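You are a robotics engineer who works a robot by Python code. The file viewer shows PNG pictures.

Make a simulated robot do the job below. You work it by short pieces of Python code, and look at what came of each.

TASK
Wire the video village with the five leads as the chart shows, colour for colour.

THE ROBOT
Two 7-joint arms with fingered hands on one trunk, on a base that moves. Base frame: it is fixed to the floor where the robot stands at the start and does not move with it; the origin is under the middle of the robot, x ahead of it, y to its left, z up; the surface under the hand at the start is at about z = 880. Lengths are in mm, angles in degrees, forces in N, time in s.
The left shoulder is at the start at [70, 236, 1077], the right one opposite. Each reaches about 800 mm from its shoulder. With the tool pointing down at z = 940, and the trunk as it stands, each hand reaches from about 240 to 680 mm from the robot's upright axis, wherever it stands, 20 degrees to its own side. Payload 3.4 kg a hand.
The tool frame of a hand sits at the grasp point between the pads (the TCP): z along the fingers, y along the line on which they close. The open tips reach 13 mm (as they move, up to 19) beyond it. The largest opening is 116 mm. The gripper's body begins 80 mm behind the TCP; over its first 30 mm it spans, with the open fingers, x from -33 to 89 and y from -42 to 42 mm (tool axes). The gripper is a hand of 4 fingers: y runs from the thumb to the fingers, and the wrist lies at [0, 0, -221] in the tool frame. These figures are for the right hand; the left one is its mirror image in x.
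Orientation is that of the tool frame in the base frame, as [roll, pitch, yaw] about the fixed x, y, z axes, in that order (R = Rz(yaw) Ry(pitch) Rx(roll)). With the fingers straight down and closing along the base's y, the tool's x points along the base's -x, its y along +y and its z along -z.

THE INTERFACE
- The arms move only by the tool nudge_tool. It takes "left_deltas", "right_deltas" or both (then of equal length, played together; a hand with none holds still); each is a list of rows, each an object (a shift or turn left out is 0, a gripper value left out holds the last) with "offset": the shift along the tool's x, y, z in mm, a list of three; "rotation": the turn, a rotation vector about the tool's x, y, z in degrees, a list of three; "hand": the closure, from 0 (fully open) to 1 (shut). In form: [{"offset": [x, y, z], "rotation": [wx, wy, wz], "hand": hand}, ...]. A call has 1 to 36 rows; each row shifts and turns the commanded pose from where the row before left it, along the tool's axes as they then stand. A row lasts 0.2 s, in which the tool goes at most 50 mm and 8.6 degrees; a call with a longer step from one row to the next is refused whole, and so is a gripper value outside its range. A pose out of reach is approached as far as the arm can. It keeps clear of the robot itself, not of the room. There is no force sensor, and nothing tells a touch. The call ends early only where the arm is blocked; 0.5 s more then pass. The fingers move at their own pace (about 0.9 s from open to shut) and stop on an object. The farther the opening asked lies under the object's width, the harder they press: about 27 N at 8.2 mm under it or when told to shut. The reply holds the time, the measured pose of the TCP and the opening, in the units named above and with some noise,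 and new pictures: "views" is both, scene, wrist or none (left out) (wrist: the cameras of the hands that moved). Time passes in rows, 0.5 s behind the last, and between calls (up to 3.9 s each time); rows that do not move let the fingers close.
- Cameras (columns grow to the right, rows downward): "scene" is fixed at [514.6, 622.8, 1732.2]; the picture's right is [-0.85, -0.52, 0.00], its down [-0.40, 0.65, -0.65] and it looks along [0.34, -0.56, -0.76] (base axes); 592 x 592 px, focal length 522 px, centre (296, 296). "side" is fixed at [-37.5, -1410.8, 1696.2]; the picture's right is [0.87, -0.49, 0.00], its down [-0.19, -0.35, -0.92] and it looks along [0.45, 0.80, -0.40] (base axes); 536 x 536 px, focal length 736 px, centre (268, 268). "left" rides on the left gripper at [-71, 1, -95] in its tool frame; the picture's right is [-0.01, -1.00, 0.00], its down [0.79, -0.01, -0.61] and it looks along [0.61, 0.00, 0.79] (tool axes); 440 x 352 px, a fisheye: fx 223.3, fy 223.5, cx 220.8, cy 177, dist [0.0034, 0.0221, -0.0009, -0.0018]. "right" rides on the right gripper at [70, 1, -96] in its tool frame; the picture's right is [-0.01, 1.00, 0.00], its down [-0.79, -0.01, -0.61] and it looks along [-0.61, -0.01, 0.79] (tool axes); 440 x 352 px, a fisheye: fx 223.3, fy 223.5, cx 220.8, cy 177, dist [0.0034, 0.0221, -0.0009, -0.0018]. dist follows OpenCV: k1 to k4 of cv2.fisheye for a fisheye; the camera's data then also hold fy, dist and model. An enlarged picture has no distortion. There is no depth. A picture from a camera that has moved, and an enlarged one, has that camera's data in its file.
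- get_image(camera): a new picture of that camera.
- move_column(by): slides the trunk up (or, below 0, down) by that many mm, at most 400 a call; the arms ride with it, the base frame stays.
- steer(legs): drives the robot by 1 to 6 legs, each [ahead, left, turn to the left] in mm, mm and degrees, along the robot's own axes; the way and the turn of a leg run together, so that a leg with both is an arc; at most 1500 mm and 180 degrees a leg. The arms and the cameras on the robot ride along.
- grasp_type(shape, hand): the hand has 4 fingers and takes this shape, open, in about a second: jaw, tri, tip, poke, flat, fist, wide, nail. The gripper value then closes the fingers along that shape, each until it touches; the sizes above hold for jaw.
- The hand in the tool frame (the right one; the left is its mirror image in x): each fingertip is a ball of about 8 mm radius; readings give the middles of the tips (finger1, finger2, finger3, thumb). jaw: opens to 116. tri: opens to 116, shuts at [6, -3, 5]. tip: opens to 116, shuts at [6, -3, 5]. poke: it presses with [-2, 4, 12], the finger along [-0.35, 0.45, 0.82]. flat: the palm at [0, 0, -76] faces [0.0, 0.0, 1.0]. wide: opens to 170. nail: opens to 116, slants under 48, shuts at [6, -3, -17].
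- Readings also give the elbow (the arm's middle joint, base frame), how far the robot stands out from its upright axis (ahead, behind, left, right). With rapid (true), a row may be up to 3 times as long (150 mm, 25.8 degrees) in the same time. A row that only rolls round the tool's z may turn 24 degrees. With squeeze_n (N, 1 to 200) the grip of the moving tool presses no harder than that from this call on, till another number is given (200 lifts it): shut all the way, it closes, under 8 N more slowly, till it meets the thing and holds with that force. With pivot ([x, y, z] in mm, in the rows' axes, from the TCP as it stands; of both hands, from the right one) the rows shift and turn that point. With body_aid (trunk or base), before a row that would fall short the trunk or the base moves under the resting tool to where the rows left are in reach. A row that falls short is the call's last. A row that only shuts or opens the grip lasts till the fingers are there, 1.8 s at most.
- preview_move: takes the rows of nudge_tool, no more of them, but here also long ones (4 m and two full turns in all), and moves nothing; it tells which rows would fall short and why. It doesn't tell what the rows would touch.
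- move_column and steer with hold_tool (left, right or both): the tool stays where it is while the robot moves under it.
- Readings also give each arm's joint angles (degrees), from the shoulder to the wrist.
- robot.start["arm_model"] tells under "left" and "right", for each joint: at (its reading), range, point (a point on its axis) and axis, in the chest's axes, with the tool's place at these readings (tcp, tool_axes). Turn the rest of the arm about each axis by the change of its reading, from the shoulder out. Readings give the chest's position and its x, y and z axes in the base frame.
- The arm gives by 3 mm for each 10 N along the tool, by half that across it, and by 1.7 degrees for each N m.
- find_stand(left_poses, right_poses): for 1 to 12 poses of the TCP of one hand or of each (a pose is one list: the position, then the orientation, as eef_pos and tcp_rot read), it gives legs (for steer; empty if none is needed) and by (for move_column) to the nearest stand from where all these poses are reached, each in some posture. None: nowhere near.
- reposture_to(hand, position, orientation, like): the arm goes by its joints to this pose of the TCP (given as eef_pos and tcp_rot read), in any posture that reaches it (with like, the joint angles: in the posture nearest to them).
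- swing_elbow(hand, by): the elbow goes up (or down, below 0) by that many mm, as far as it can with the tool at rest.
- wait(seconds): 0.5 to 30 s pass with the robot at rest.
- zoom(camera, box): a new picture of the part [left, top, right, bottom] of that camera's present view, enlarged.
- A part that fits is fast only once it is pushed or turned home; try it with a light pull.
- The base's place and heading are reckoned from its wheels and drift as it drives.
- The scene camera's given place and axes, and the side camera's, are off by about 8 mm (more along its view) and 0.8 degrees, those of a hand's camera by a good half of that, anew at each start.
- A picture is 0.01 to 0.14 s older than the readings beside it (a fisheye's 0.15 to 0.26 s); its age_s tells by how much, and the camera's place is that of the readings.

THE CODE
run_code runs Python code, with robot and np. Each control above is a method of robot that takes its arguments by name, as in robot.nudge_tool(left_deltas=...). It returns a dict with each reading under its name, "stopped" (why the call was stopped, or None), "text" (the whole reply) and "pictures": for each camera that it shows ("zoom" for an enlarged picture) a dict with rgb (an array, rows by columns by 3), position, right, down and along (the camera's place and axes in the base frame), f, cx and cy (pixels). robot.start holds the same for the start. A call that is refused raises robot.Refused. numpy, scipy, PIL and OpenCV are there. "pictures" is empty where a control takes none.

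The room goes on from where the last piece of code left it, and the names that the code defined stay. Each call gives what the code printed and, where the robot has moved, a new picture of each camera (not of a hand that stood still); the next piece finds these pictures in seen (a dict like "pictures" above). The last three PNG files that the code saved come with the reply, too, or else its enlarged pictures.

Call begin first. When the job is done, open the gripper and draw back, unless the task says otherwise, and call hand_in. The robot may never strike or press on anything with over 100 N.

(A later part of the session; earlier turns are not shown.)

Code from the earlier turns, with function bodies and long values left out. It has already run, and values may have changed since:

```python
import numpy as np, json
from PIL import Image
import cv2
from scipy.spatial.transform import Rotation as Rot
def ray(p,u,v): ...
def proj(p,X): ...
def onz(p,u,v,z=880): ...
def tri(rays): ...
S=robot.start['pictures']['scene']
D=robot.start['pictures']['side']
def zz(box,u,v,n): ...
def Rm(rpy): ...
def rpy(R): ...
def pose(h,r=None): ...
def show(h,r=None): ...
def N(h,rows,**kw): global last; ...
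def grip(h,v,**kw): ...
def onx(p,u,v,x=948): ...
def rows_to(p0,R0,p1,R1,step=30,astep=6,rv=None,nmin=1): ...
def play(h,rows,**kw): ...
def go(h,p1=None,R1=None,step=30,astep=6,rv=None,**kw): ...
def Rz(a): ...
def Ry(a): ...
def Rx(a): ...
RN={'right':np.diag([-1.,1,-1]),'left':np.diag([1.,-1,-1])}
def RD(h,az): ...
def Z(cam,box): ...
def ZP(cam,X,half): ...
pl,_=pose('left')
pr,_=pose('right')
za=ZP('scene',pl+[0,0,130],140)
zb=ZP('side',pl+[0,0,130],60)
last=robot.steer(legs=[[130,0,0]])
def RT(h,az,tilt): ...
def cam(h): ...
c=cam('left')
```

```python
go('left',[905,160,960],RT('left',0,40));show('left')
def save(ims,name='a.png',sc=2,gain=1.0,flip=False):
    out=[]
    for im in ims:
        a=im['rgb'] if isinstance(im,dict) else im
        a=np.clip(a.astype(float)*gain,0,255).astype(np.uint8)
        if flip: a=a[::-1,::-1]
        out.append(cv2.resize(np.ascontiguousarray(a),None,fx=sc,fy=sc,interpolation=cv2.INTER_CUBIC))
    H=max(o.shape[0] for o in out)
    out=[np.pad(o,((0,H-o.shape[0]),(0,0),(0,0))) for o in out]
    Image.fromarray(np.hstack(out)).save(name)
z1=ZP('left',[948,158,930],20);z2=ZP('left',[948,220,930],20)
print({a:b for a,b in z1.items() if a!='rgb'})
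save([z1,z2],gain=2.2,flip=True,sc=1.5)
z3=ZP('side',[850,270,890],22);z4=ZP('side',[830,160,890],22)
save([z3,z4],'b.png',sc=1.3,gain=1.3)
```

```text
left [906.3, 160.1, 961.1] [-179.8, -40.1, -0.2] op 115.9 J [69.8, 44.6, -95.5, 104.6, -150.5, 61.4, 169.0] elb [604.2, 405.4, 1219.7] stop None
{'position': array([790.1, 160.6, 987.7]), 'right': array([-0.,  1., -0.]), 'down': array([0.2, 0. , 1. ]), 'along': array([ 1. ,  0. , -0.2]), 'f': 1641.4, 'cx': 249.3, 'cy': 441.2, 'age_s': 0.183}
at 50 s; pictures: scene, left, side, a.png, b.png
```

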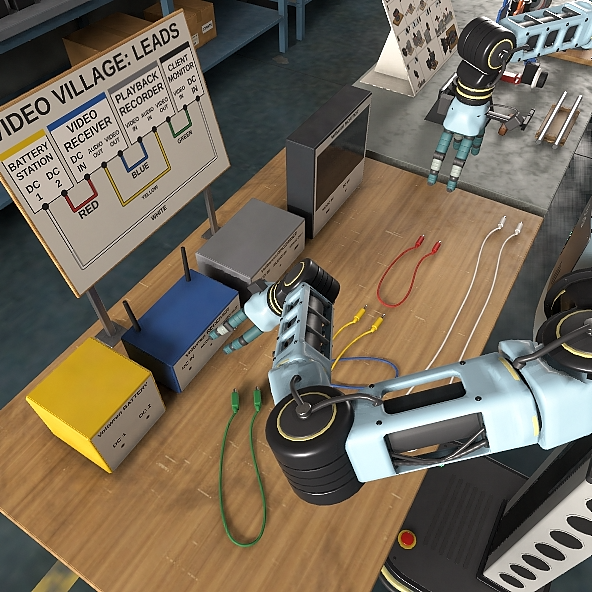

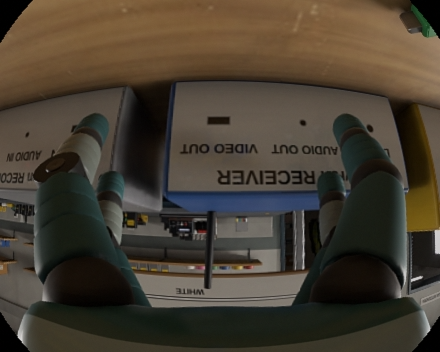

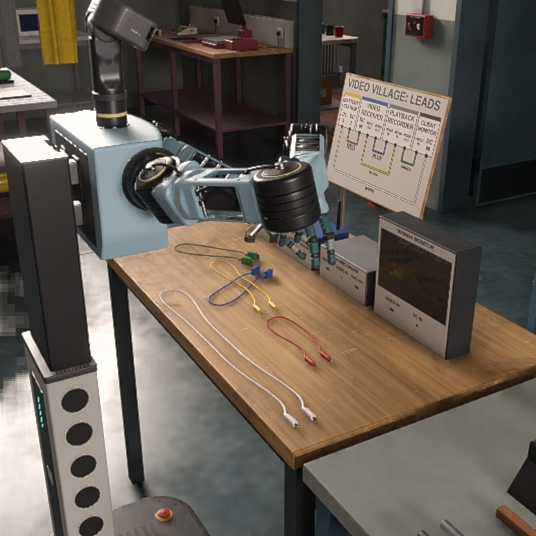

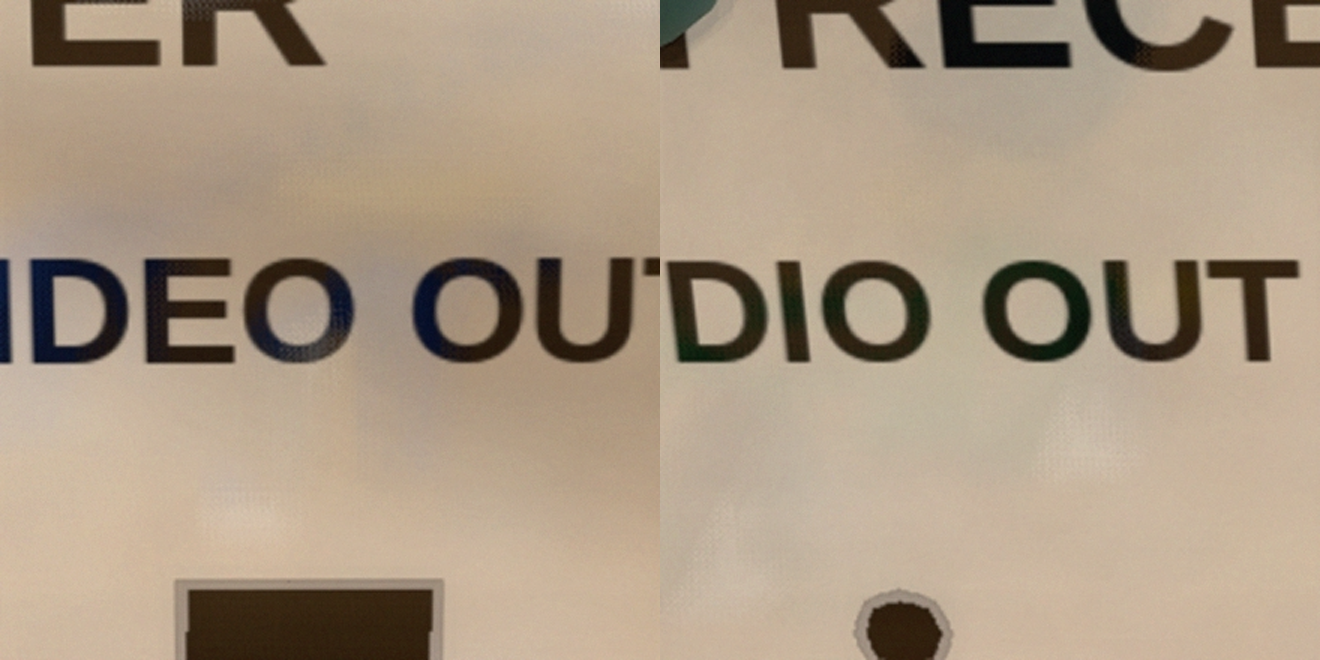

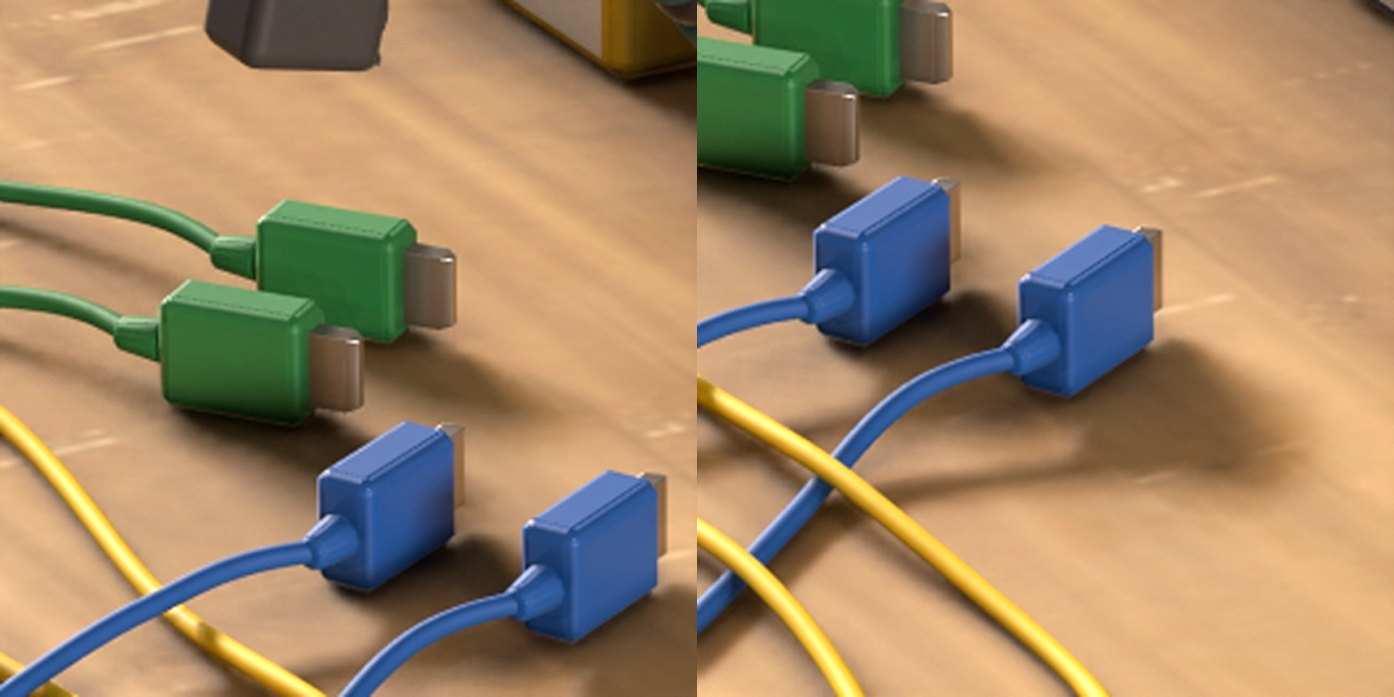

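```python
c=cam('left');print(proj(c,[948,158,930]))
for b in [[200,100,240,140],[180,80,260,160],[200,157,240,197],[100,100,140,140],[300,250,340,290],[200,100,240,132]]:
    z=Z('left',b);print(b,z['rgb'].shape,z['f'],z['cx'],z['cy'],np.round(z['along'],3).tolist(), 'centre in fisheye',proj(c,z['position']+100*ray(z,220,220)[1]),proj(c,z['position']+100*ray(z,0,0)[1]),proj(c,z['position']+100*ray(z,440,440)[1]))
go('left',[800,160,1060],RT('left',0,20));go('left',[720,120,1010],RT('left',0,0));show('left')
c=cam('left')
save([c],sc=3,flip=True)
z3=ZP('side',[740,120,885],45)
save([z3],'b.png',sc=2,gain=1.2)
```

```text
[216.9 147.3]
[200, 100, 240, 140] (440, 440, 3) 1641.4 225.9 651.8 [0.976, 0.002, -0.216] centre in fisheye [220.  119.5] [191.7  92.9] [249.6 148.5]
[180, 80, 260, 160] (440, 440, 3) 1122.9 224.3 525.6 [0.976, 0.002, -0.216] centre in fisheye [220.  117.6] [179.5  80.1] [263.1 160.2]
[200, 157, 240, 197] (440, 440, 3) 1641.4 225.9 219.8 [0.976, 0.002, -0.216] centre in fisheye [220. 177.] [190.4 147.4] [249.6 206.6]
[100, 100, 140, 140] (440, 440, 3) 1641.4 1046.4 689.8 [0.976, 0.002, -0.216] centre in fisheye [118.6 118.9] [98.6 96.4] [142.2 144.6]
[300, 250, 340, 290] (440, 440, 3) 1641.4 -627.9 -575.0 [0.976, 0.002, -0.216] centre in fisheye [321.6 271.6] [299.8 249.4] [340.1 290.5]
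[200, 100, 240, 132] (440, 440, 3) 1641.4 225.9 682.3 [0.976, 0.002, -0.216] centre in fisheye [220.  115.6] [191.8  89.3] [249.6 144.4]
left [721.3, 119.3, 1012.0] [180.0, 0.0, 0.0] op 115.9 J [78.2, 44.2, -88.9, 120.1, -101.0, 88.1, 166.0] elb [615.1, 408.7, 1248.7] stop None
at 53 s; pictures: scene, left, side, a.png, b.png
```

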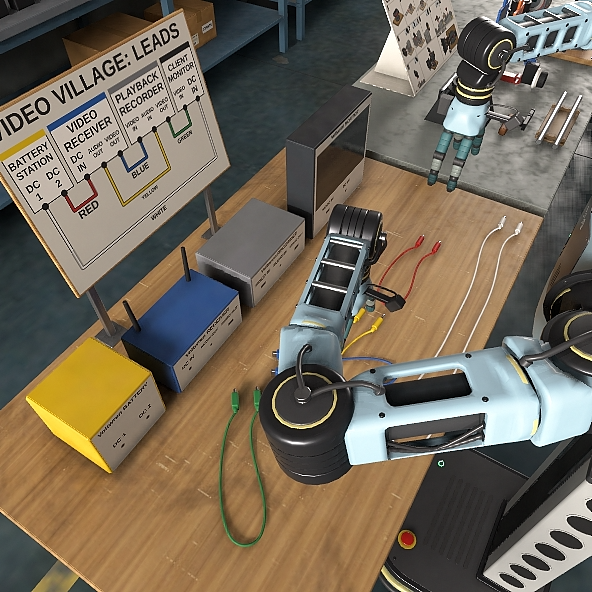

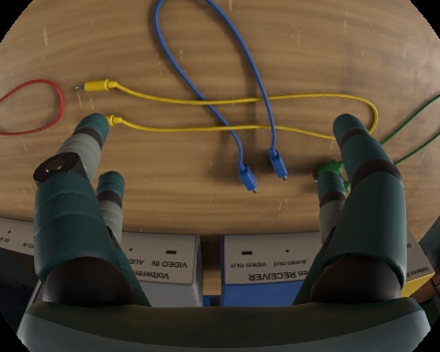

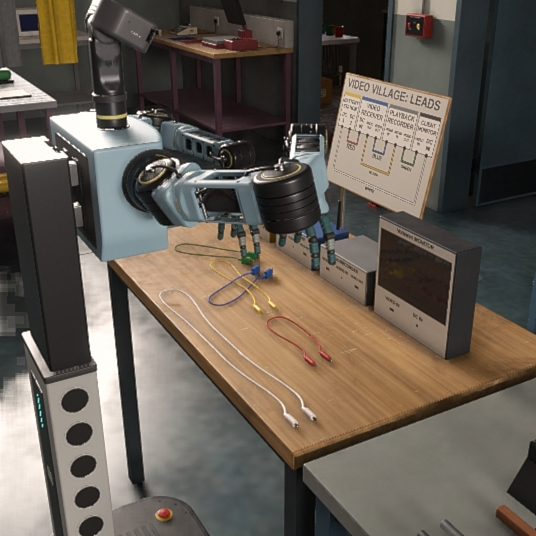

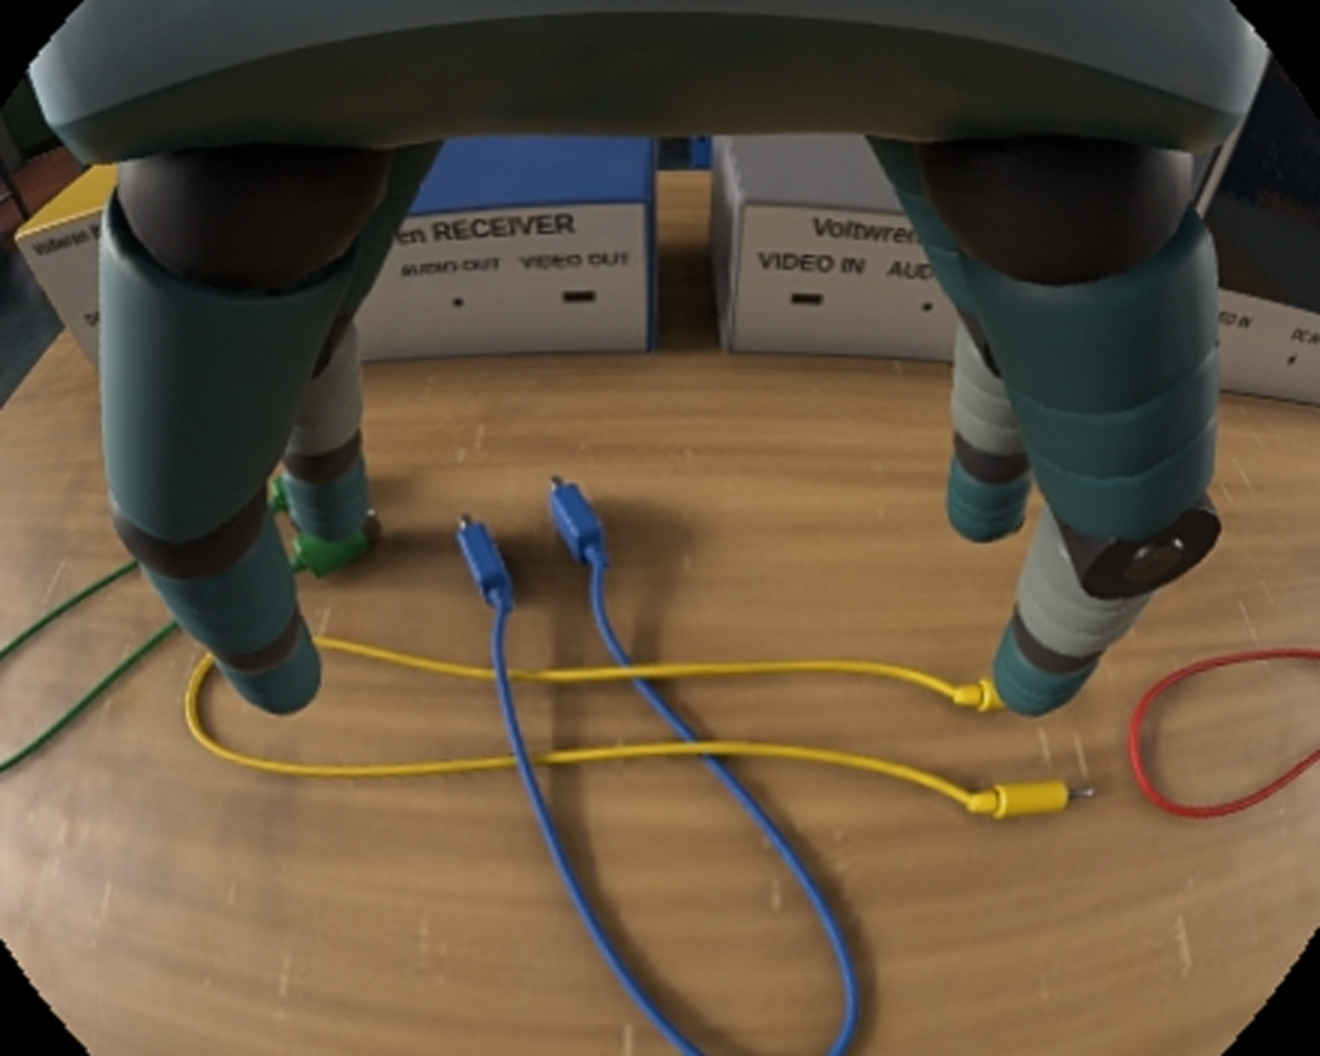

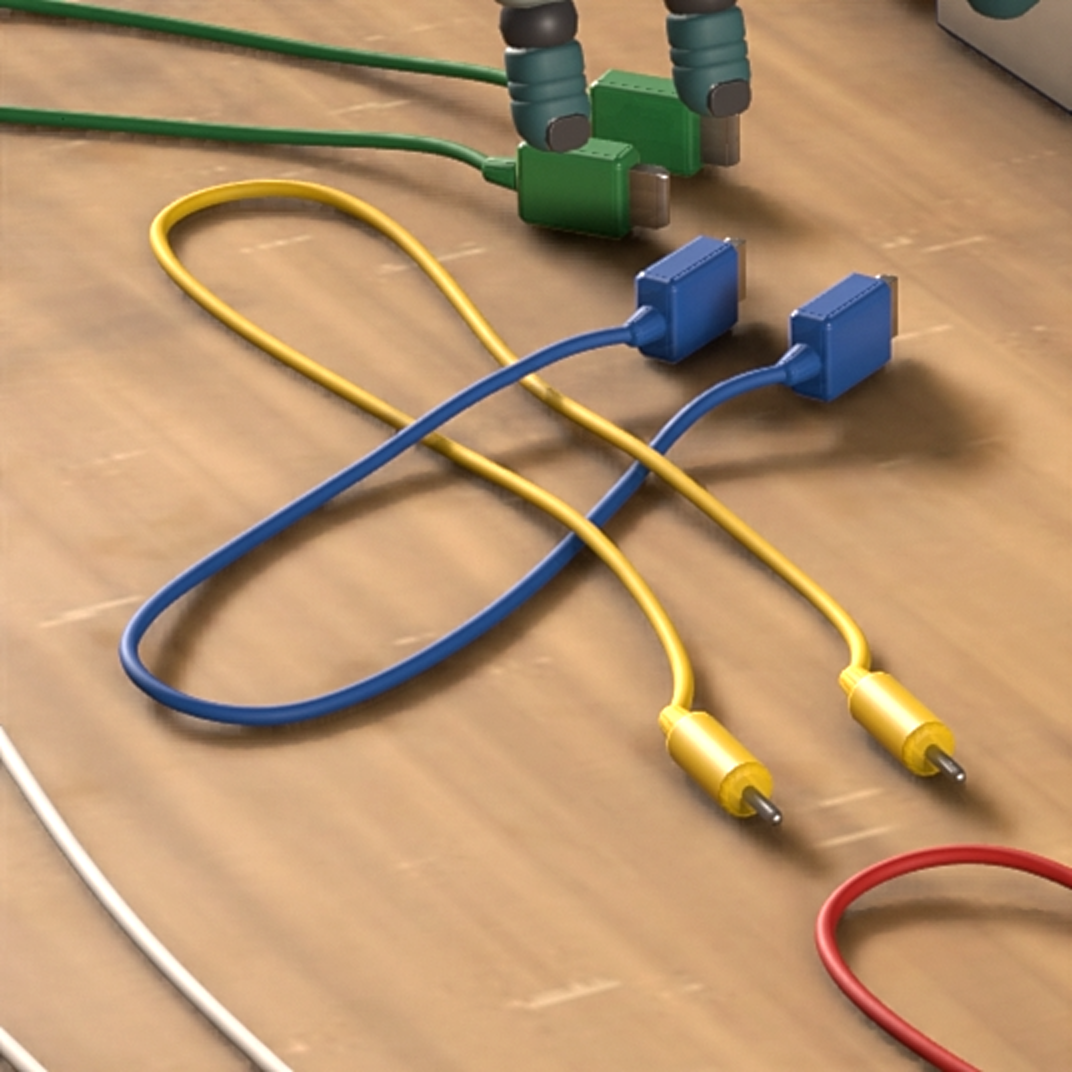

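```python
np.set_printoptions(precision=2,suppress=True)
def ZU(camn,u,v,half=30):
    return Z(camn,[max(u-half,0),max(v-half,0),u+half,v+half])
def darkblob(z,near=(220,220),thr=0.55):
    g=z['rgb'].astype(float).mean(2); g=cv2.GaussianBlur(g,(0,0),0.8)
    bg=cv2.medianBlur(np.clip(g,0,255).astype(np.uint8),151).astype(float)
    m=(g<bg*thr).astype(np.uint8)
    n,lab,st,ce=cv2.connectedComponentsWithStats(m)
    out=[(np.hypot(*(ce[i]-near)),ce[i],st[i]) for i in range(1,n) if st[i][4]>60]
    out.sort(key=lambda t:t[0]); return out[0][1]+0.5,out[0][2]
obs=[]
c3=c
print(tri([ray(c3,440-578/3,352-297/3),ray(z1,440-309/1.5,440-630/1.5)]))
for P,t in [([720,160,1010],0),([800,160,1000],0),([860,160,960],0),([860,160,1020],0),([880,160,950],30)]:
    go('left',P,RT('left',0,t)); last=robot.wait(seconds=0.5)
    z=ZP('left',[948,158,915],30); uv,st=darkblob(z); obs.append((z,uv)); print(z['position'],uv,st)
print(tri([ray(z,*uv) for z,uv in obs]))
save([o[0] for o in obs[1:]],sc=0.8,gain=1.8,flip=True)
```

```text
(array([932.43, 160.9 , 917.7 ]), [2.39, 2.39])
[ 648.4  160.2 1104. ] [230.84 205.53] [ 193  193   75   25 1832]
[ 728.5  159.2 1094.8] [229.61 193.53] [ 183  180   93   27 2489]
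[ 786.9  162.2 1054.5] [237.22 170.56] [ 173  153  127   35 4350]
[ 787.8  161.  1118.3] [231.65 260.34] [208 245  47  30 696]
[771.4 160.3 996.4] [231.76 179.55] [ 161  156  141   47 6550]
(array([962.12, 159.71, 901.65]), [2.77, 2.29, 5.33, 4.25, 0.85])
at 62 s; pictures: scene, left, side, a.png
```

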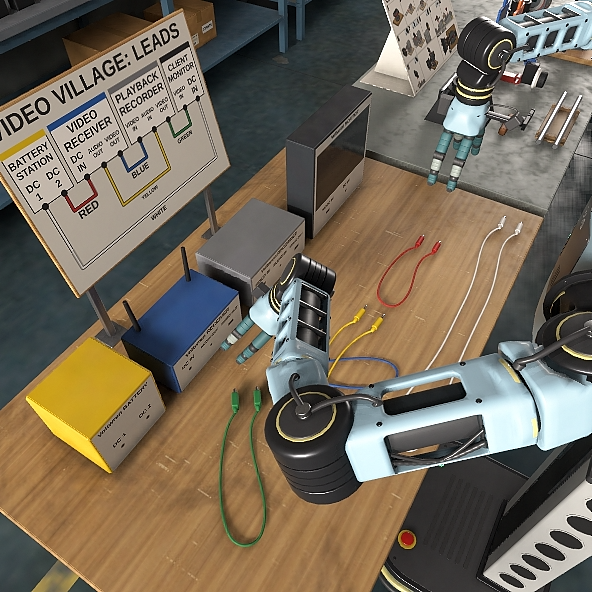

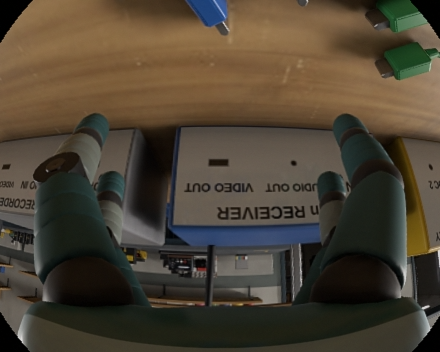

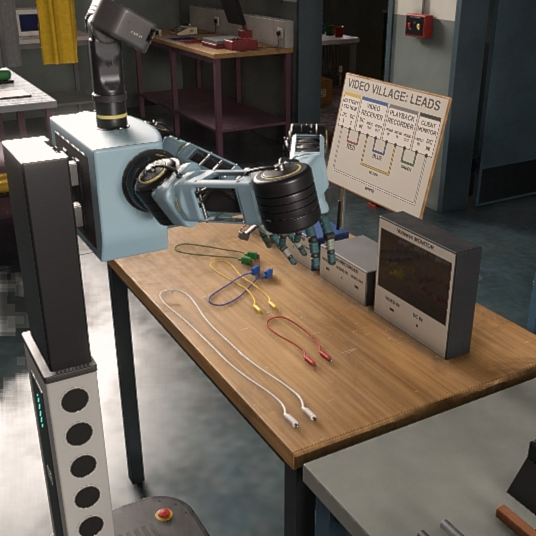

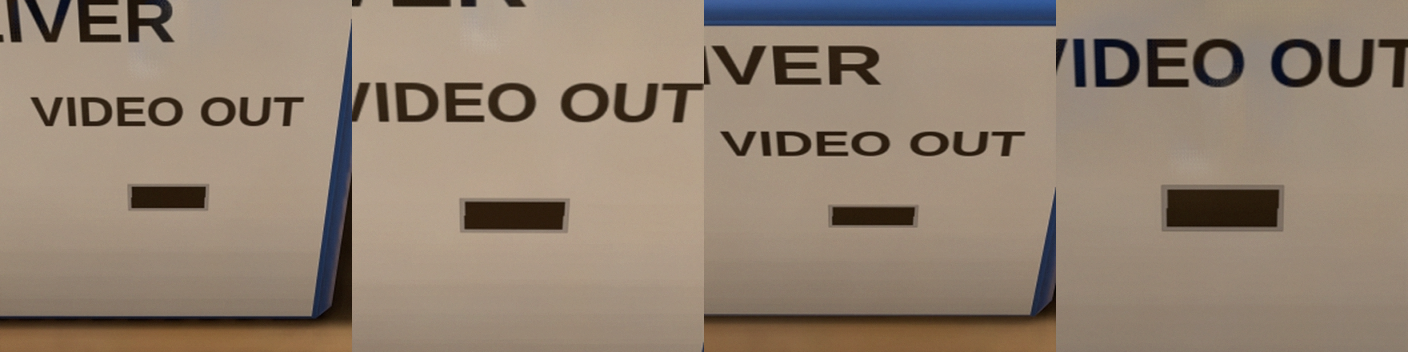

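```python
X,res=tri([ray(z,*uv) for i,(z,uv) in enumerate(obs) if i!=3]);print(X,res)
off=X-np.array([948.7,157.6,929.5])
SK={'DC1':[949.4,454.7,928.8],'DC2':[949.5,394.6,928.9],'rxDC':[949.1,281.6,928.8],'rxA':[948.9,219.5,928.7],'rxV':[948.7,157.6,929.5],'rcVin':[948.3,44.1,930],'rcA':[948,-21.1,929.6],'rcVout':[947.8,-86.1,929.7],'monV':[947.3,-226.5,930.8],'monDC':[947,-305,931]}
SK={k:np.array(v)+off for k,v in SK.items()}
SK['monDC']=onx(S,347,191,947.2)+off+[0,0,0];print(SK['monDC'])
def find_sock(camn,k,c=None,tol=45):
    c=c or cam(camn)
    u,v=proj(c,SK[k]); H,W=c['rgb'].shape[:2]
    if not(35<u<W-35 and 35<v<H-35): return None
    hh=30 if camn in('left','right') else 45
    z=Z(camn,[u-hh,v-hh,u+hh,v+hh])
    pu=proj(z,SK[k])
    g=cv2.GaussianBlur(z['rgb'].astype(np.float32).mean(2),(0,0),0.8)
    bg=cv2.medianBlur(np.clip(g,0,255).astype(np.uint8),151).astype(float)
    m=(g<bg*0.6).astype(np.uint8)
    n,lab,st,ce=cv2.connectedComponentsWithStats(m)
    w,h=(16.3,5.8) if 'V' in k else ((3.9,3.9) if k.endswith('A') else (5.6,5.6))
    a=proj(z,SK[k]+[0,w/2,0])-proj(z,SK[k]-[0,w/2,0]);b=proj(z,SK[k]+[0,0,h/2])-proj(z,SK[k]-[0,0,h/2])
    A=abs(a[0]*b[1]-a[1]*b[0])*(1 if 'V' in k else np.pi/4)
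    cand=[(np.hypot(*(ce[i]-pu)),ce[i]+0.5,st[i][4]/A) for i in range(1,n) if 0.6<st[i][4]/A<1.6]
    cand.sort(key=lambda t:t[0])
    if not cand or cand[0][0]>tol: return None
    return z,cand[0][1],cand[0][2]
CAL=[]
def collect(h,keys,tol=45):
    global last
    last=robot.wait(seconds=0.5); c=cam(h); got=[]
    for k in keys:
        r=find_sock(h,k,c,tol)
        if r:
            z,uv,ar=r; CAL.append((h,k,{a:b for a,b in z.items() if a!='rgb'},uv)); got.append((k,np.round(uv-proj(z,SK[k])).tolist(),round(ar,2)))
    print(h,np.round(pose(h)[0]),got)
K=list(SK)
for P,az,t in [([880,160,960],0,30),([860,200,970],0,0),([820,220,990],-25,10),([820,120,990],10,0),([850,60,980],-30,20),([850,330,980],-10,10),([850,420,980],-10,25),([780,330,1030],-40,0)]:
    go('left',P,RT('left',az,t)); collect('left',K)
show('left')
```

```text
[943.39 159.78 913.63] [2.68, 0.66, 1.57, 1.79]
[ 941.89 -322.64  907.81]
left [880. 159. 961.] [('rxV', [-10.0, -21.0], np.float64(1.07)), ('rcA', [11.0, 13.0], np.float64(1.12))]
left [858. 201. 970.] [('rxV', [-9.0, -6.0], np.float64(1.07)), ('rcA', [-41.0, 2.0], np.float64(1.49))]
left [821. 220. 989.] [('rxV', [-2.0, -4.0], np.float64(1.06)), ('rcVin', [-20.0, 5.0], np.float64(1.03))]
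left [820. 120. 993.] [('rxV', [9.0, -3.0], np.float64(1.06)), ('rcVin', [-26.0, -4.0], np.float64(1.06))]
left [851.  61. 979.] [('rcVin', [14.0, -26.0], np.float64(1.06)), ('rcA', [-7.0, -11.0], np.float64(1.59)), ('rcVout', [-18.0, -3.0], np.float64(1.03))]
left [850. 330. 981.] [('rxDC', [-9.0, -9.0], np.float64(1.6))]
left [849. 416. 979.] [('rxA', [-12.0, -4.0], np.float64(0.95))]
left [ 780.  334. 1031.] [('DC2', [32.0, -19.0], np.float64(1.55)), ('rxV', [-9.0, 11.0], np.float64(1.04)), ('rcVin', [-14.0, 15.0], np.float64(1.02)), ('rcA', [-15.0, 18.0], np.float64(1.24))]
left [780.2, 334.3, 1030.9] [179.9, -0.3, -39.8] op 115.9 J [80.2, 72.3, -86.6, 108.0, -94.6, 84.9, 85.9] elb [514.3, 487.2, 1279.3] stop None
at 81 s; pictures: scene, left, side, 177_zoom.png, 178_zoom.png, 179_zoom.png
```

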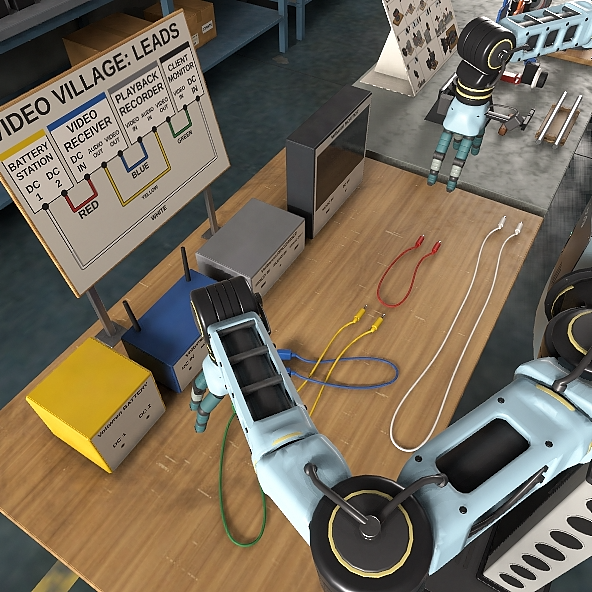

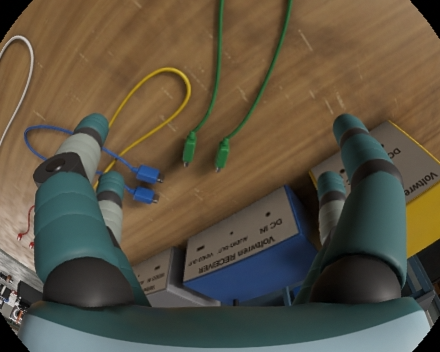

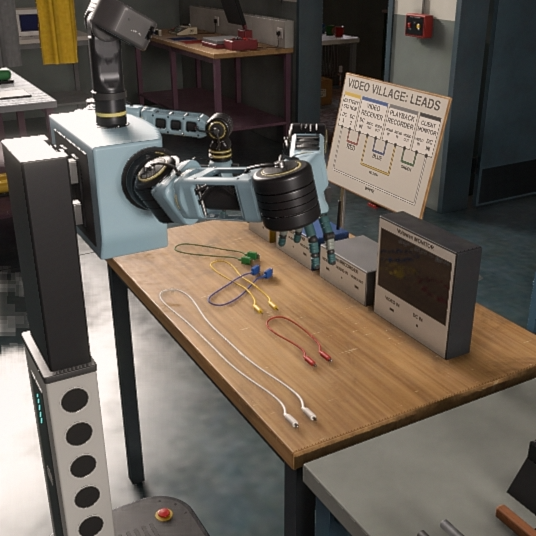

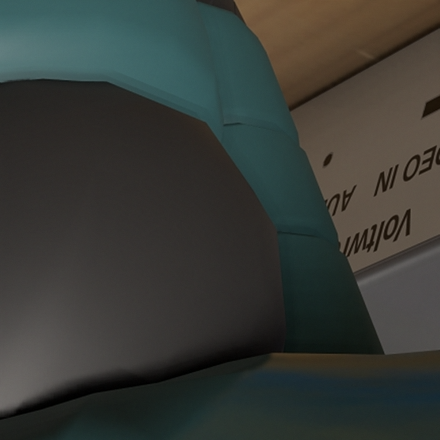

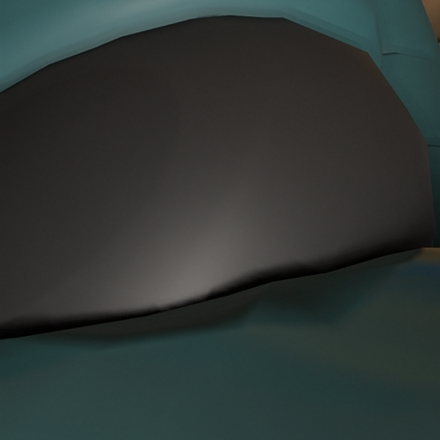

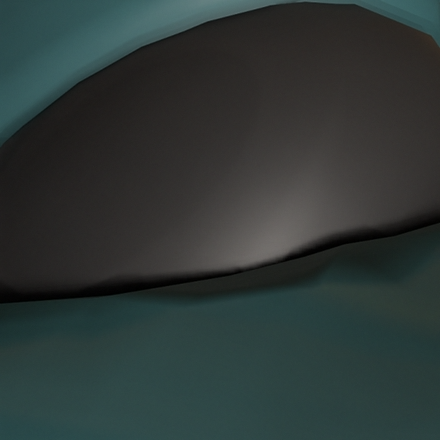

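```python
cs=[cam('left') for i in range(10)]
print(np.std([c['position'] for c in cs],0),np.degrees(np.std([c['along'] for c in cs],0)))
r=robot.get_image(camera='left');print(r.keys(),r['text'])
ps=[];
for i in range(8):
    last=robot.wait(seconds=0.5); ps.append(last['left_eef_pos']+last['left_tcp_rot'][1:]+last['left_joint angles'])
print(np.std(ps,0),np.mean(ps,0))
def find_sock(camn,k,c=None,tol=45):
    c=c or cam(camn)
    u,v=proj(c,SK[k]); H,W=c['rgb'].shape[:2]
    if not(35<u<W-35 and 35<v<H-35): return None
    hh=30 if camn in('left','right') else 45
    z=Z(camn,[u-hh,v-hh,u+hh,v+hh])
    pu=proj(z,SK[k])
    g=cv2.GaussianBlur(z['rgb'].astype(np.float32).mean(2),(0,0),0.8)
    bg=cv2.medianBlur(np.clip(g,0,255).astype(np.uint8),151).astype(float)
    m=(g<bg*0.6).astype(np.uint8)
    n,lab,st,ce=cv2.connectedComponentsWithStats(m)
    w,h=(16.3,6.1) if 'V' in k else ((5,5) if k.endswith('A') else (7.1,7.1))
    a=proj(z,SK[k]+[0,w/2,0])-proj(z,SK[k]-[0,w/2,0]);b=proj(z,SK[k]+[0,0,h/2])-proj(z,SK[k]-[0,0,h/2])
    A=abs(a[0]*b[1]-a[1]*b[0])*(1 if 'V' in k else np.pi/4)
    cand=[(np.hypot(*(ce[i]-pu)),ce[i]+0.5,st[i][4]/A) for i in range(1,n) if 0.8<st[i][4]/A<1.25]
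    cand.sort(key=lambda t:t[0])
    if not cand or cand[0][0]>tol: return None
    return z,cand[0][1],float(cand[0][2])
CAL=[c for c in CAL if 'V' in c[1]]
for P,az,t in [([780,330,1030],-20,10),([850,420,970],-10,25),([880,400,950],0,0),([860,330,970],10,10),([880,260,950],-15,25),([880,240,950],10,0),([880,100,950],-25,0),([880,20,950],-10,20)]:
    go('left',P,RT('left',az,t)); collect('left',K)
go('left',[760,150,1050],RT('left',-20,0));go('left',[680,380,1080],RT('left',-20,0));show('left')
```

```text
[0. 0. 0.] [0. 0. 0.]
dict_keys(['stopped', 'text', 'taken', 'pictures']) taken
[0.05 0.   0.03 0.   0.   0.   0.   0.   0.   0.   0.   0.  ] [ 780.24  334.4  1030.81   -0.3   -39.8    80.2    72.4   -86.6   107.9
  -94.6    84.8    85.9 ]
left [ 780.  329. 1028.] [('DC2', [30.0, -12.0], 0.98), ('rxDC', [6.0, -2.0], 0.99), ('rxA', [-6.0, 3.0], 0.97), ('rxV', [-13.0, 4.0], 0.98)]
left [850. 418. 971.] [('DC1', [21.0, -9.0], 1.01), ('DC2', [-5.0, -5.0], 1.0)]
left [881. 399. 950.] [('DC1', [41.0, -19.0], 1.03), ('DC2', [1.0, -19.0], 1.02)]
left [860. 333. 970.] [('DC2', [31.0, -10.0], 1.01), ('rxDC', [-27.0, -12.0], 1.01)]
left [881. 261. 951.] [('rxDC', [21.0, -17.0], 1.03), ('rxA', [-17.0, -7.0], 1.01), ('rxV', [-38.0, -3.0], 1.0)]
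left [880. 238. 948.] [('rxDC', [20.0, -23.0], 1.01), ('rxA', [-23.0, -26.0], 1.01)]
left [881.  99. 950.] [('rcVin', [-14.0, -22.0], 1.0), ('rcA', [-32.0, -4.0], 0.96)]
left [877.  22. 950.] [('rxV', [17.0, 9.0], 1.01), ('rcVin', [18.0, -23.0], 1.01), ('rcA', [-16.0, -12.0], 0.97)]
left [677.4, 380.8, 1080.1] [-180.0, -0.5, -20.1] op 115.9 J [87.6, 97.7, -86.9, 128.1, -89.5, 89.9, 100.4] elb [398.0, 509.6, 1298.2] stop None
at 108 s; pictures: scene, left, side, 266_zoom.png, 267_zoom.png, 268_zoom.png
```

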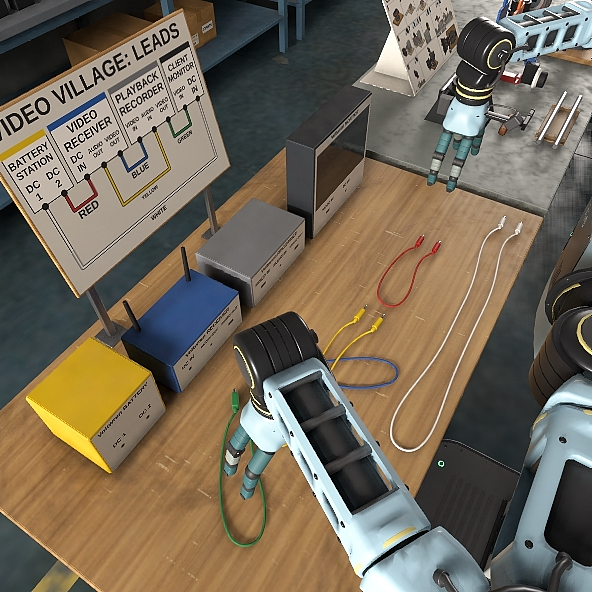

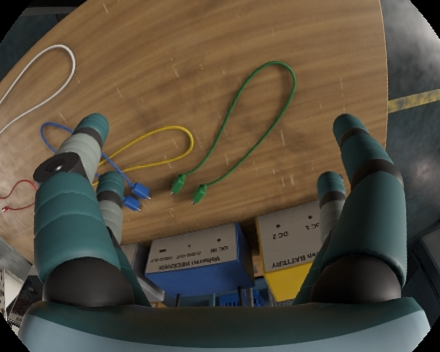

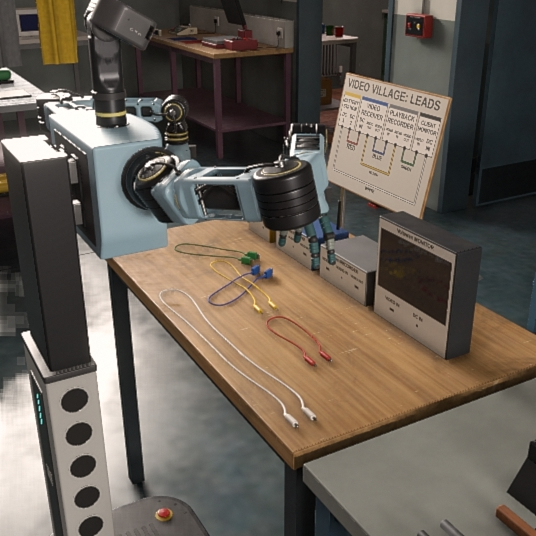

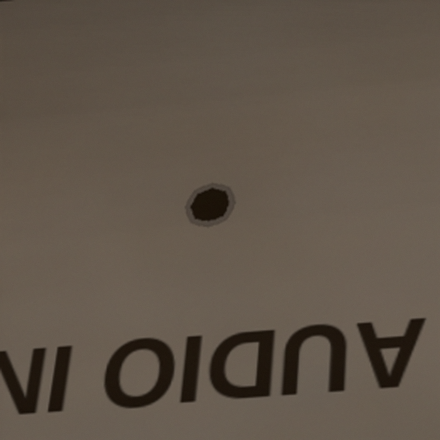

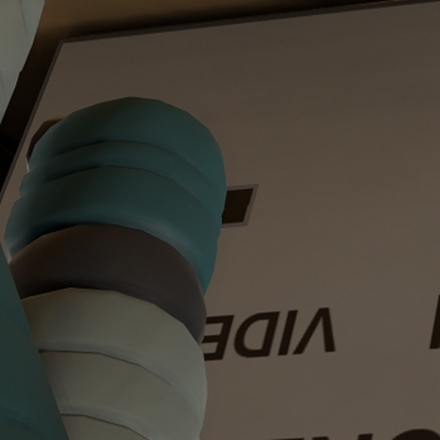

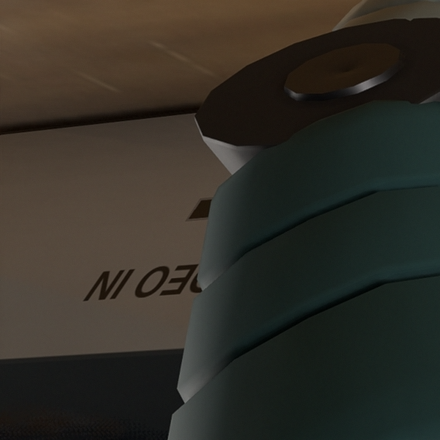

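```python
go('right',[740,-240,1060],RT('right',0,0))
for P,az,t in [([760,-240,1020],0,0),([840,-310,970],10,20),([840,-230,970],0,10),([830,-270,950],-5,0),([840,-120,970],20,20),([870,-60,950],0,10),([870,20,960],25,25),([860,60,960],0,0),([860,170,970],25,10),([800,100,1020],45,0)]:
    go('right',P,RT('right',az,t)); collect('right',K,tol=70)
go('right',[690,-240,1060],RT('right',0,0));show('right')
from scipy.optimize import least_squares
def corr(z,d):
    z=dict(z); B=np.stack([z['right'],z['down'],z['along']],1)
    B2=B@Rot.from_rotvec(d[3:6],degrees=True).as_matrix()
    z['position']=z['position']+B@d[:3]; z['right'],z['down'],z['along']=B2.T
    return z
def resid(x):
    dd={'left':x[:6],'right':x[6:12]}; P=dict(zip(K,x[12:].reshape(-1,3))); r=[]
    for h,k,z,uv in CAL:
        z2=corr(z,dd[h]); r+=list((proj(z2,P[k])-uv)*np.linalg.norm(P[k]-z2['position'])/z['f'])
    r+=list(x[:12]/np.array([4,4,4,.5,.5,.5]*2)*0.6)
    return np.array(r)
x0=np.r_[np.zeros(12),np.concatenate([SK[k] for k in K])]
sol=least_squares(resid,x0,loss='soft_l1')
print(sol.x[:12]);print(dict(zip(K,sol.x[12:].reshape(-1,3))));rr=resid(sol.x)[:-12];print(rr.std());print(np.round(rr.reshape(-1,2),1).tolist())
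```

```text
right [ 761. -241. 1020.] [('monV', [-6.0, 25.0], 0.97), ('monDC', [16.0, 48.0], 1.01)]
right [ 839. -313.  969.] [('rcA', [21.0, 24.0], 0.92), ('monV', [-1.0, 33.0], 0.97)]
right [ 841. -225.  972.] [('monV', [-13.0, 33.0], 0.97), ('monDC', [10.0, 57.0], 1.01)]
right [ 828. -271.  948.] [('rcVout', [42.0, 32.0], 0.82), ('monV', [10.0, 47.0], 1.0)]
right [ 838. -120.  970.] [('rcA', [-7.0, 30.0], 0.95), ('rcVout', [-21.0, 30.0], 0.97)]
right [873. -59. 952.] [('rcA', [-3.0, 42.0], 0.98), ('rcVout', [-29.0, 41.0], 0.98), ('monV', [-63.0, -15.0], 1.07)]
right [870.  17. 957.] [('DC1', [19.0, 22.0], 1.01), ('rxA', [-11.0, 26.0], 0.85), ('rxV', [6.0, 37.0], 0.98), ('rcVin', [-22.0, 38.0], 1.0), ('rcA', [-44.0, 34.0], 0.97), ('rcVout', [-65.0, 18.0], 0.92)]
right [859.  60. 963.] [('rcVin', [-15.0, 43.0], 1.01), ('rcA', [-32.0, 37.0], 0.98)]
right [860. 138. 968.] [('DC1', [29.0, 19.0], 0.97), ('rxA', [5.0, 28.0], 0.99), ('rxV', [-20.0, 21.0], 1.01), ('rcA', [-53.0, 2.0], 1.0)]
right [ 799.   99. 1020.] [('DC1', [8.0, 27.0], 0.88), ('DC2', [7.0, 28.0], 0.94), ('rxDC', [-1.0, 30.0], 0.97), ('rxA', [-7.0, 29.0], 0.98), ('rxV', [-17.0, 22.0], 1.0), ('rcA', [-34.0, 2.0], 0.98)]
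right [690.6, -241.8, 1061.1] [-179.9, -0.1, -179.5] op 115.9 J [100.1, 73.1, -102.3, 133.3, -89.8, 86.1, 149.4] elb [513.3, -489.9, 1304.5] stop None
[ 2.2  10.65  4.86  0.8  -0.19  0.    3.42  1.54  4.67 -0.12 -0.15 -0.46]
{'DC1': array([943.05, 459.43, 920.96]), 'DC2': array([942.25, 399.11, 921.63]), 'rxDC': array([942.4 , 285.61, 921.29]), 'rxA': array([943.99, 222.58, 919.65]), 'rxV': array([943.37, 160.51, 921.17]), 'rcVin': array([942.51,  47.95, 921.89]), 'rcA': array([943.05, -17.8 , 921.07]), 'rcVout': array([941.1 , -83.42, 923.01]), 'monV': array([ 939.56, -223.43,  923.78]), 'monDC': array([ 941.48, -311.85,  922.86])}
1.3820287061797063
[[0.3, 0.7], [-1.9, -0.9], [-0.5, 0.4], [0.3, 0.0], [-1.5, 0.3], [0.5, -0.5], [-0.7, 1.6], [-1.5, 1.7], [0.7, -0.2], [0.2, -0.5], [-0.8, 0.5], [-0.6, 0.0], [-0.4, -0.4], [-0.5, 0.2], [0.3, -0.7], [0.9, -0.8], [-0.4, -0.0], [0.3, -0.5], [-0.8, 0.1], [0.8, -0.5], [-0.5, -0.2], [0.5, -1.2], [1.7, -0.6], [0.3, 1.1], [0.2, 0.7], [-0.0, 1.0], [0.4, 0.6], [5.2, -5.3], [-0.3, 0.8], [0.2, 0.1], [-0.4, -0.3], [-0.0, -0.1], [-0.2, -0.4], [2.0, 0.3], [-0.3, -0.3], [0.0, 0.1], [-0.6, -0.8], [-0.6, -1.0], [1.1, 0.7], [1.1, 1.2], [0.5, -0.3], [-0.6, -0.0], [0.2, 7.8], [0.6, -0.8], [5.2, 0.4], [-0.0, -0.5], [1.5, 0.0], [1.2, -0.6], [1.4, 0.1], [-0.4, -1.4], [-1.3, -1.8], [-0.1, 2.7], [-0.9, 1.0], [0.1, 1.8], [0.5, 1.6], [-0.5, 0.1], [0.3, 0.6], [-0.1, 0.1], [-1.9, -1.0], [-1.5, -0.1], [-2.8, -1.1]]
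at 135 s; pictures: scene, right, side, 354_zoom.png, 355_zoom.png, 356_zoom.png
```

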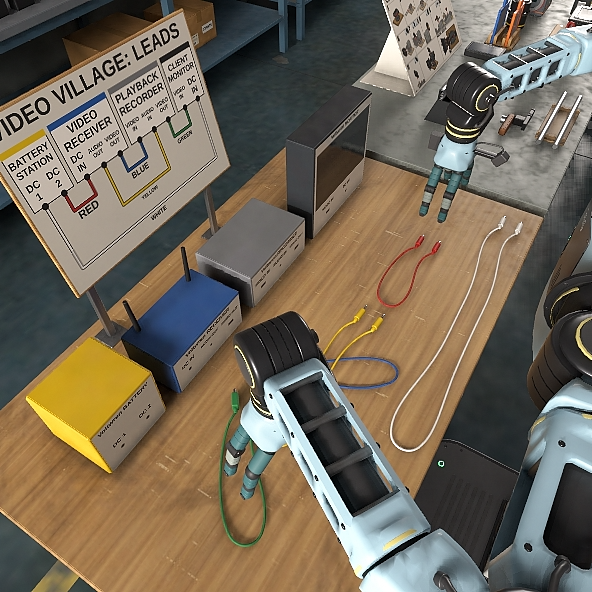

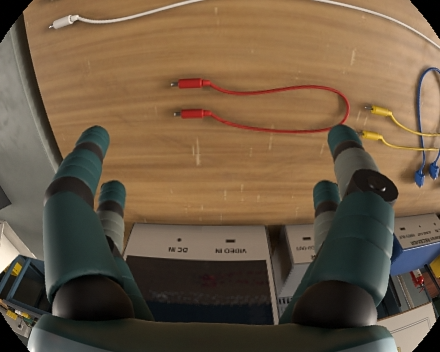

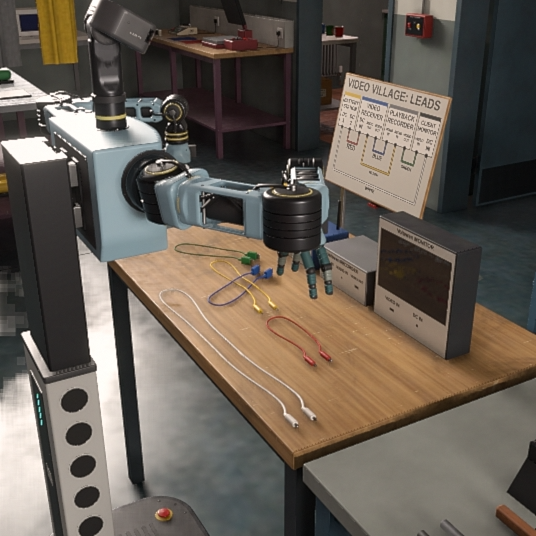

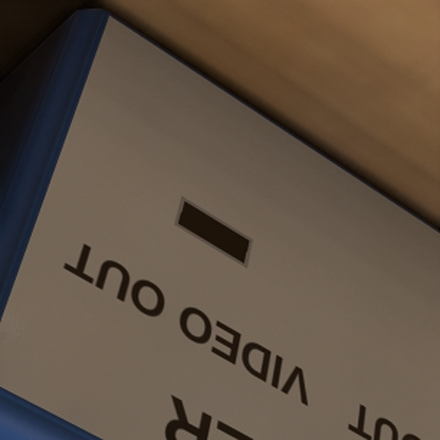

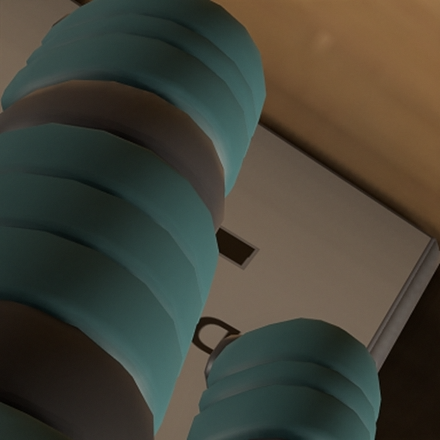

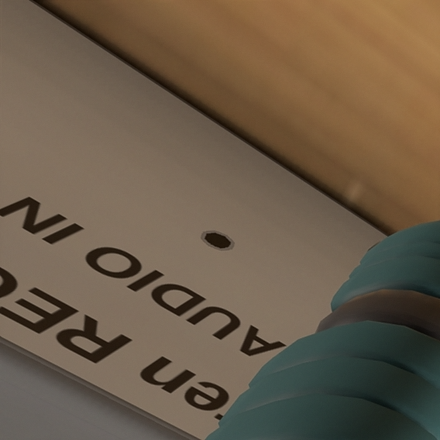

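```python
rr=resid(sol.x)[:-12].reshape(-1,2); CAL=[c for c,r in zip(CAL,rr) if np.linalg.norm(r)<3.5]
sol=least_squares(resid,sol.x,loss='soft_l1');print(sol.x[:12],resid(sol.x)[:-12].std())
DD={'left':sol.x[:6].copy(),'right':sol.x[6:12].copy(),'scene':np.zeros(6),'side':np.zeros(6)}
SK0=dict(SK); SK=dict(zip(K,sol.x[12:].reshape(-1,3).copy()));print(SK)
def cam(h): return corr(robot.get_image(camera=h)['pictures'][h],DD[h])
def Z(camn,box): return corr(robot.zoom(camera=camn,box=[float(b) for b in box])['pictures']['zoom'],DD[camn])
def ZP(camn,X,half=30):
    p=corr({'scene':S,'side':D}[camn],DD[camn]) if camn in('scene','side') else cam(camn)
    u,v=proj(p,X); H,W=p['rgb'].shape[:2]
    u=min(max(u,half),W-half); v=min(max(v,half),H-half)
    return Z(camn,[u-half,v-half,u+half,v+half])
def projN(p,X):
    d=X-p['position']; x,y,z=d@p['right'],d@p['down'],d@p['along']
    if p.get('model')=='fisheye':
        r=np.hypot(x,y)+1e-9; t=np.arctan2(r,z); k=p['dist']
        td=t*(1+k[0]*t**2+k[1]*t**4+k[2]*t**6+k[3]*t**8)
        return p['cx']+p['f']*td*x/r,p['cy']+p['fy']*td*y/r
    return p['cx']+p['f']*x/z,p['cy']+p['f']*y/z
def ortho(p,c,z,half=50,res=0.2):
    n=int(2*half/res); a=(np.arange(n)+0.5)*res-half
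    X=np.stack(np.broadcast_arrays(c[0]-a[:,None],c[1]-a[None,:],z),-1).astype(float)
    u,v=projN(p,X)
    return cv2.remap(p['rgb'],(u-0.5).astype(np.float32),(v-0.5).astype(np.float32),cv2.INTER_LINEAR)
T=np.array([715,-275,875.])
vs=[]
for P,az,t in [([690,-275,960],0,0),([750,-275,960],0,0),([715,-275,950],-45,0)]:
    go('right',P,RT('right',az,t)); last=robot.wait(seconds=0.5); vs.append(ZP('right',T,65))
save(vs,sc=1.2,flip=True)
save([ortho(v,T,880,50,0.2) for v in vs],'b.png',sc=1)
```

```text
[ 2.44 10.45  6.5   0.73 -0.36  0.14  4.11  1.11  4.57 -0.18 -0.21 -0.42] 0.7898042396844562
{'DC1': array([942.62, 458.52, 921.47]), 'DC2': array([941.84, 398.36, 922.08]), 'rxDC': array([941.95, 285.19, 921.65]), 'rxA': array([941.68, 222.84, 921.42]), 'rxV': array([942.06, 160.73, 921.73]), 'rcVin': array([941.89,  47.84, 921.95]), 'rcA': array([942.82, -17.62, 920.97]), 'rcVout': array([940.75, -83.11, 922.9 ]), 'monV': array([ 943.84, -222.4 ,  921.19]), 'monDC': array([ 941.97, -311.79,  922.3 ])}
at 142 s; pictures: scene, right, side, a.png, b.png
```

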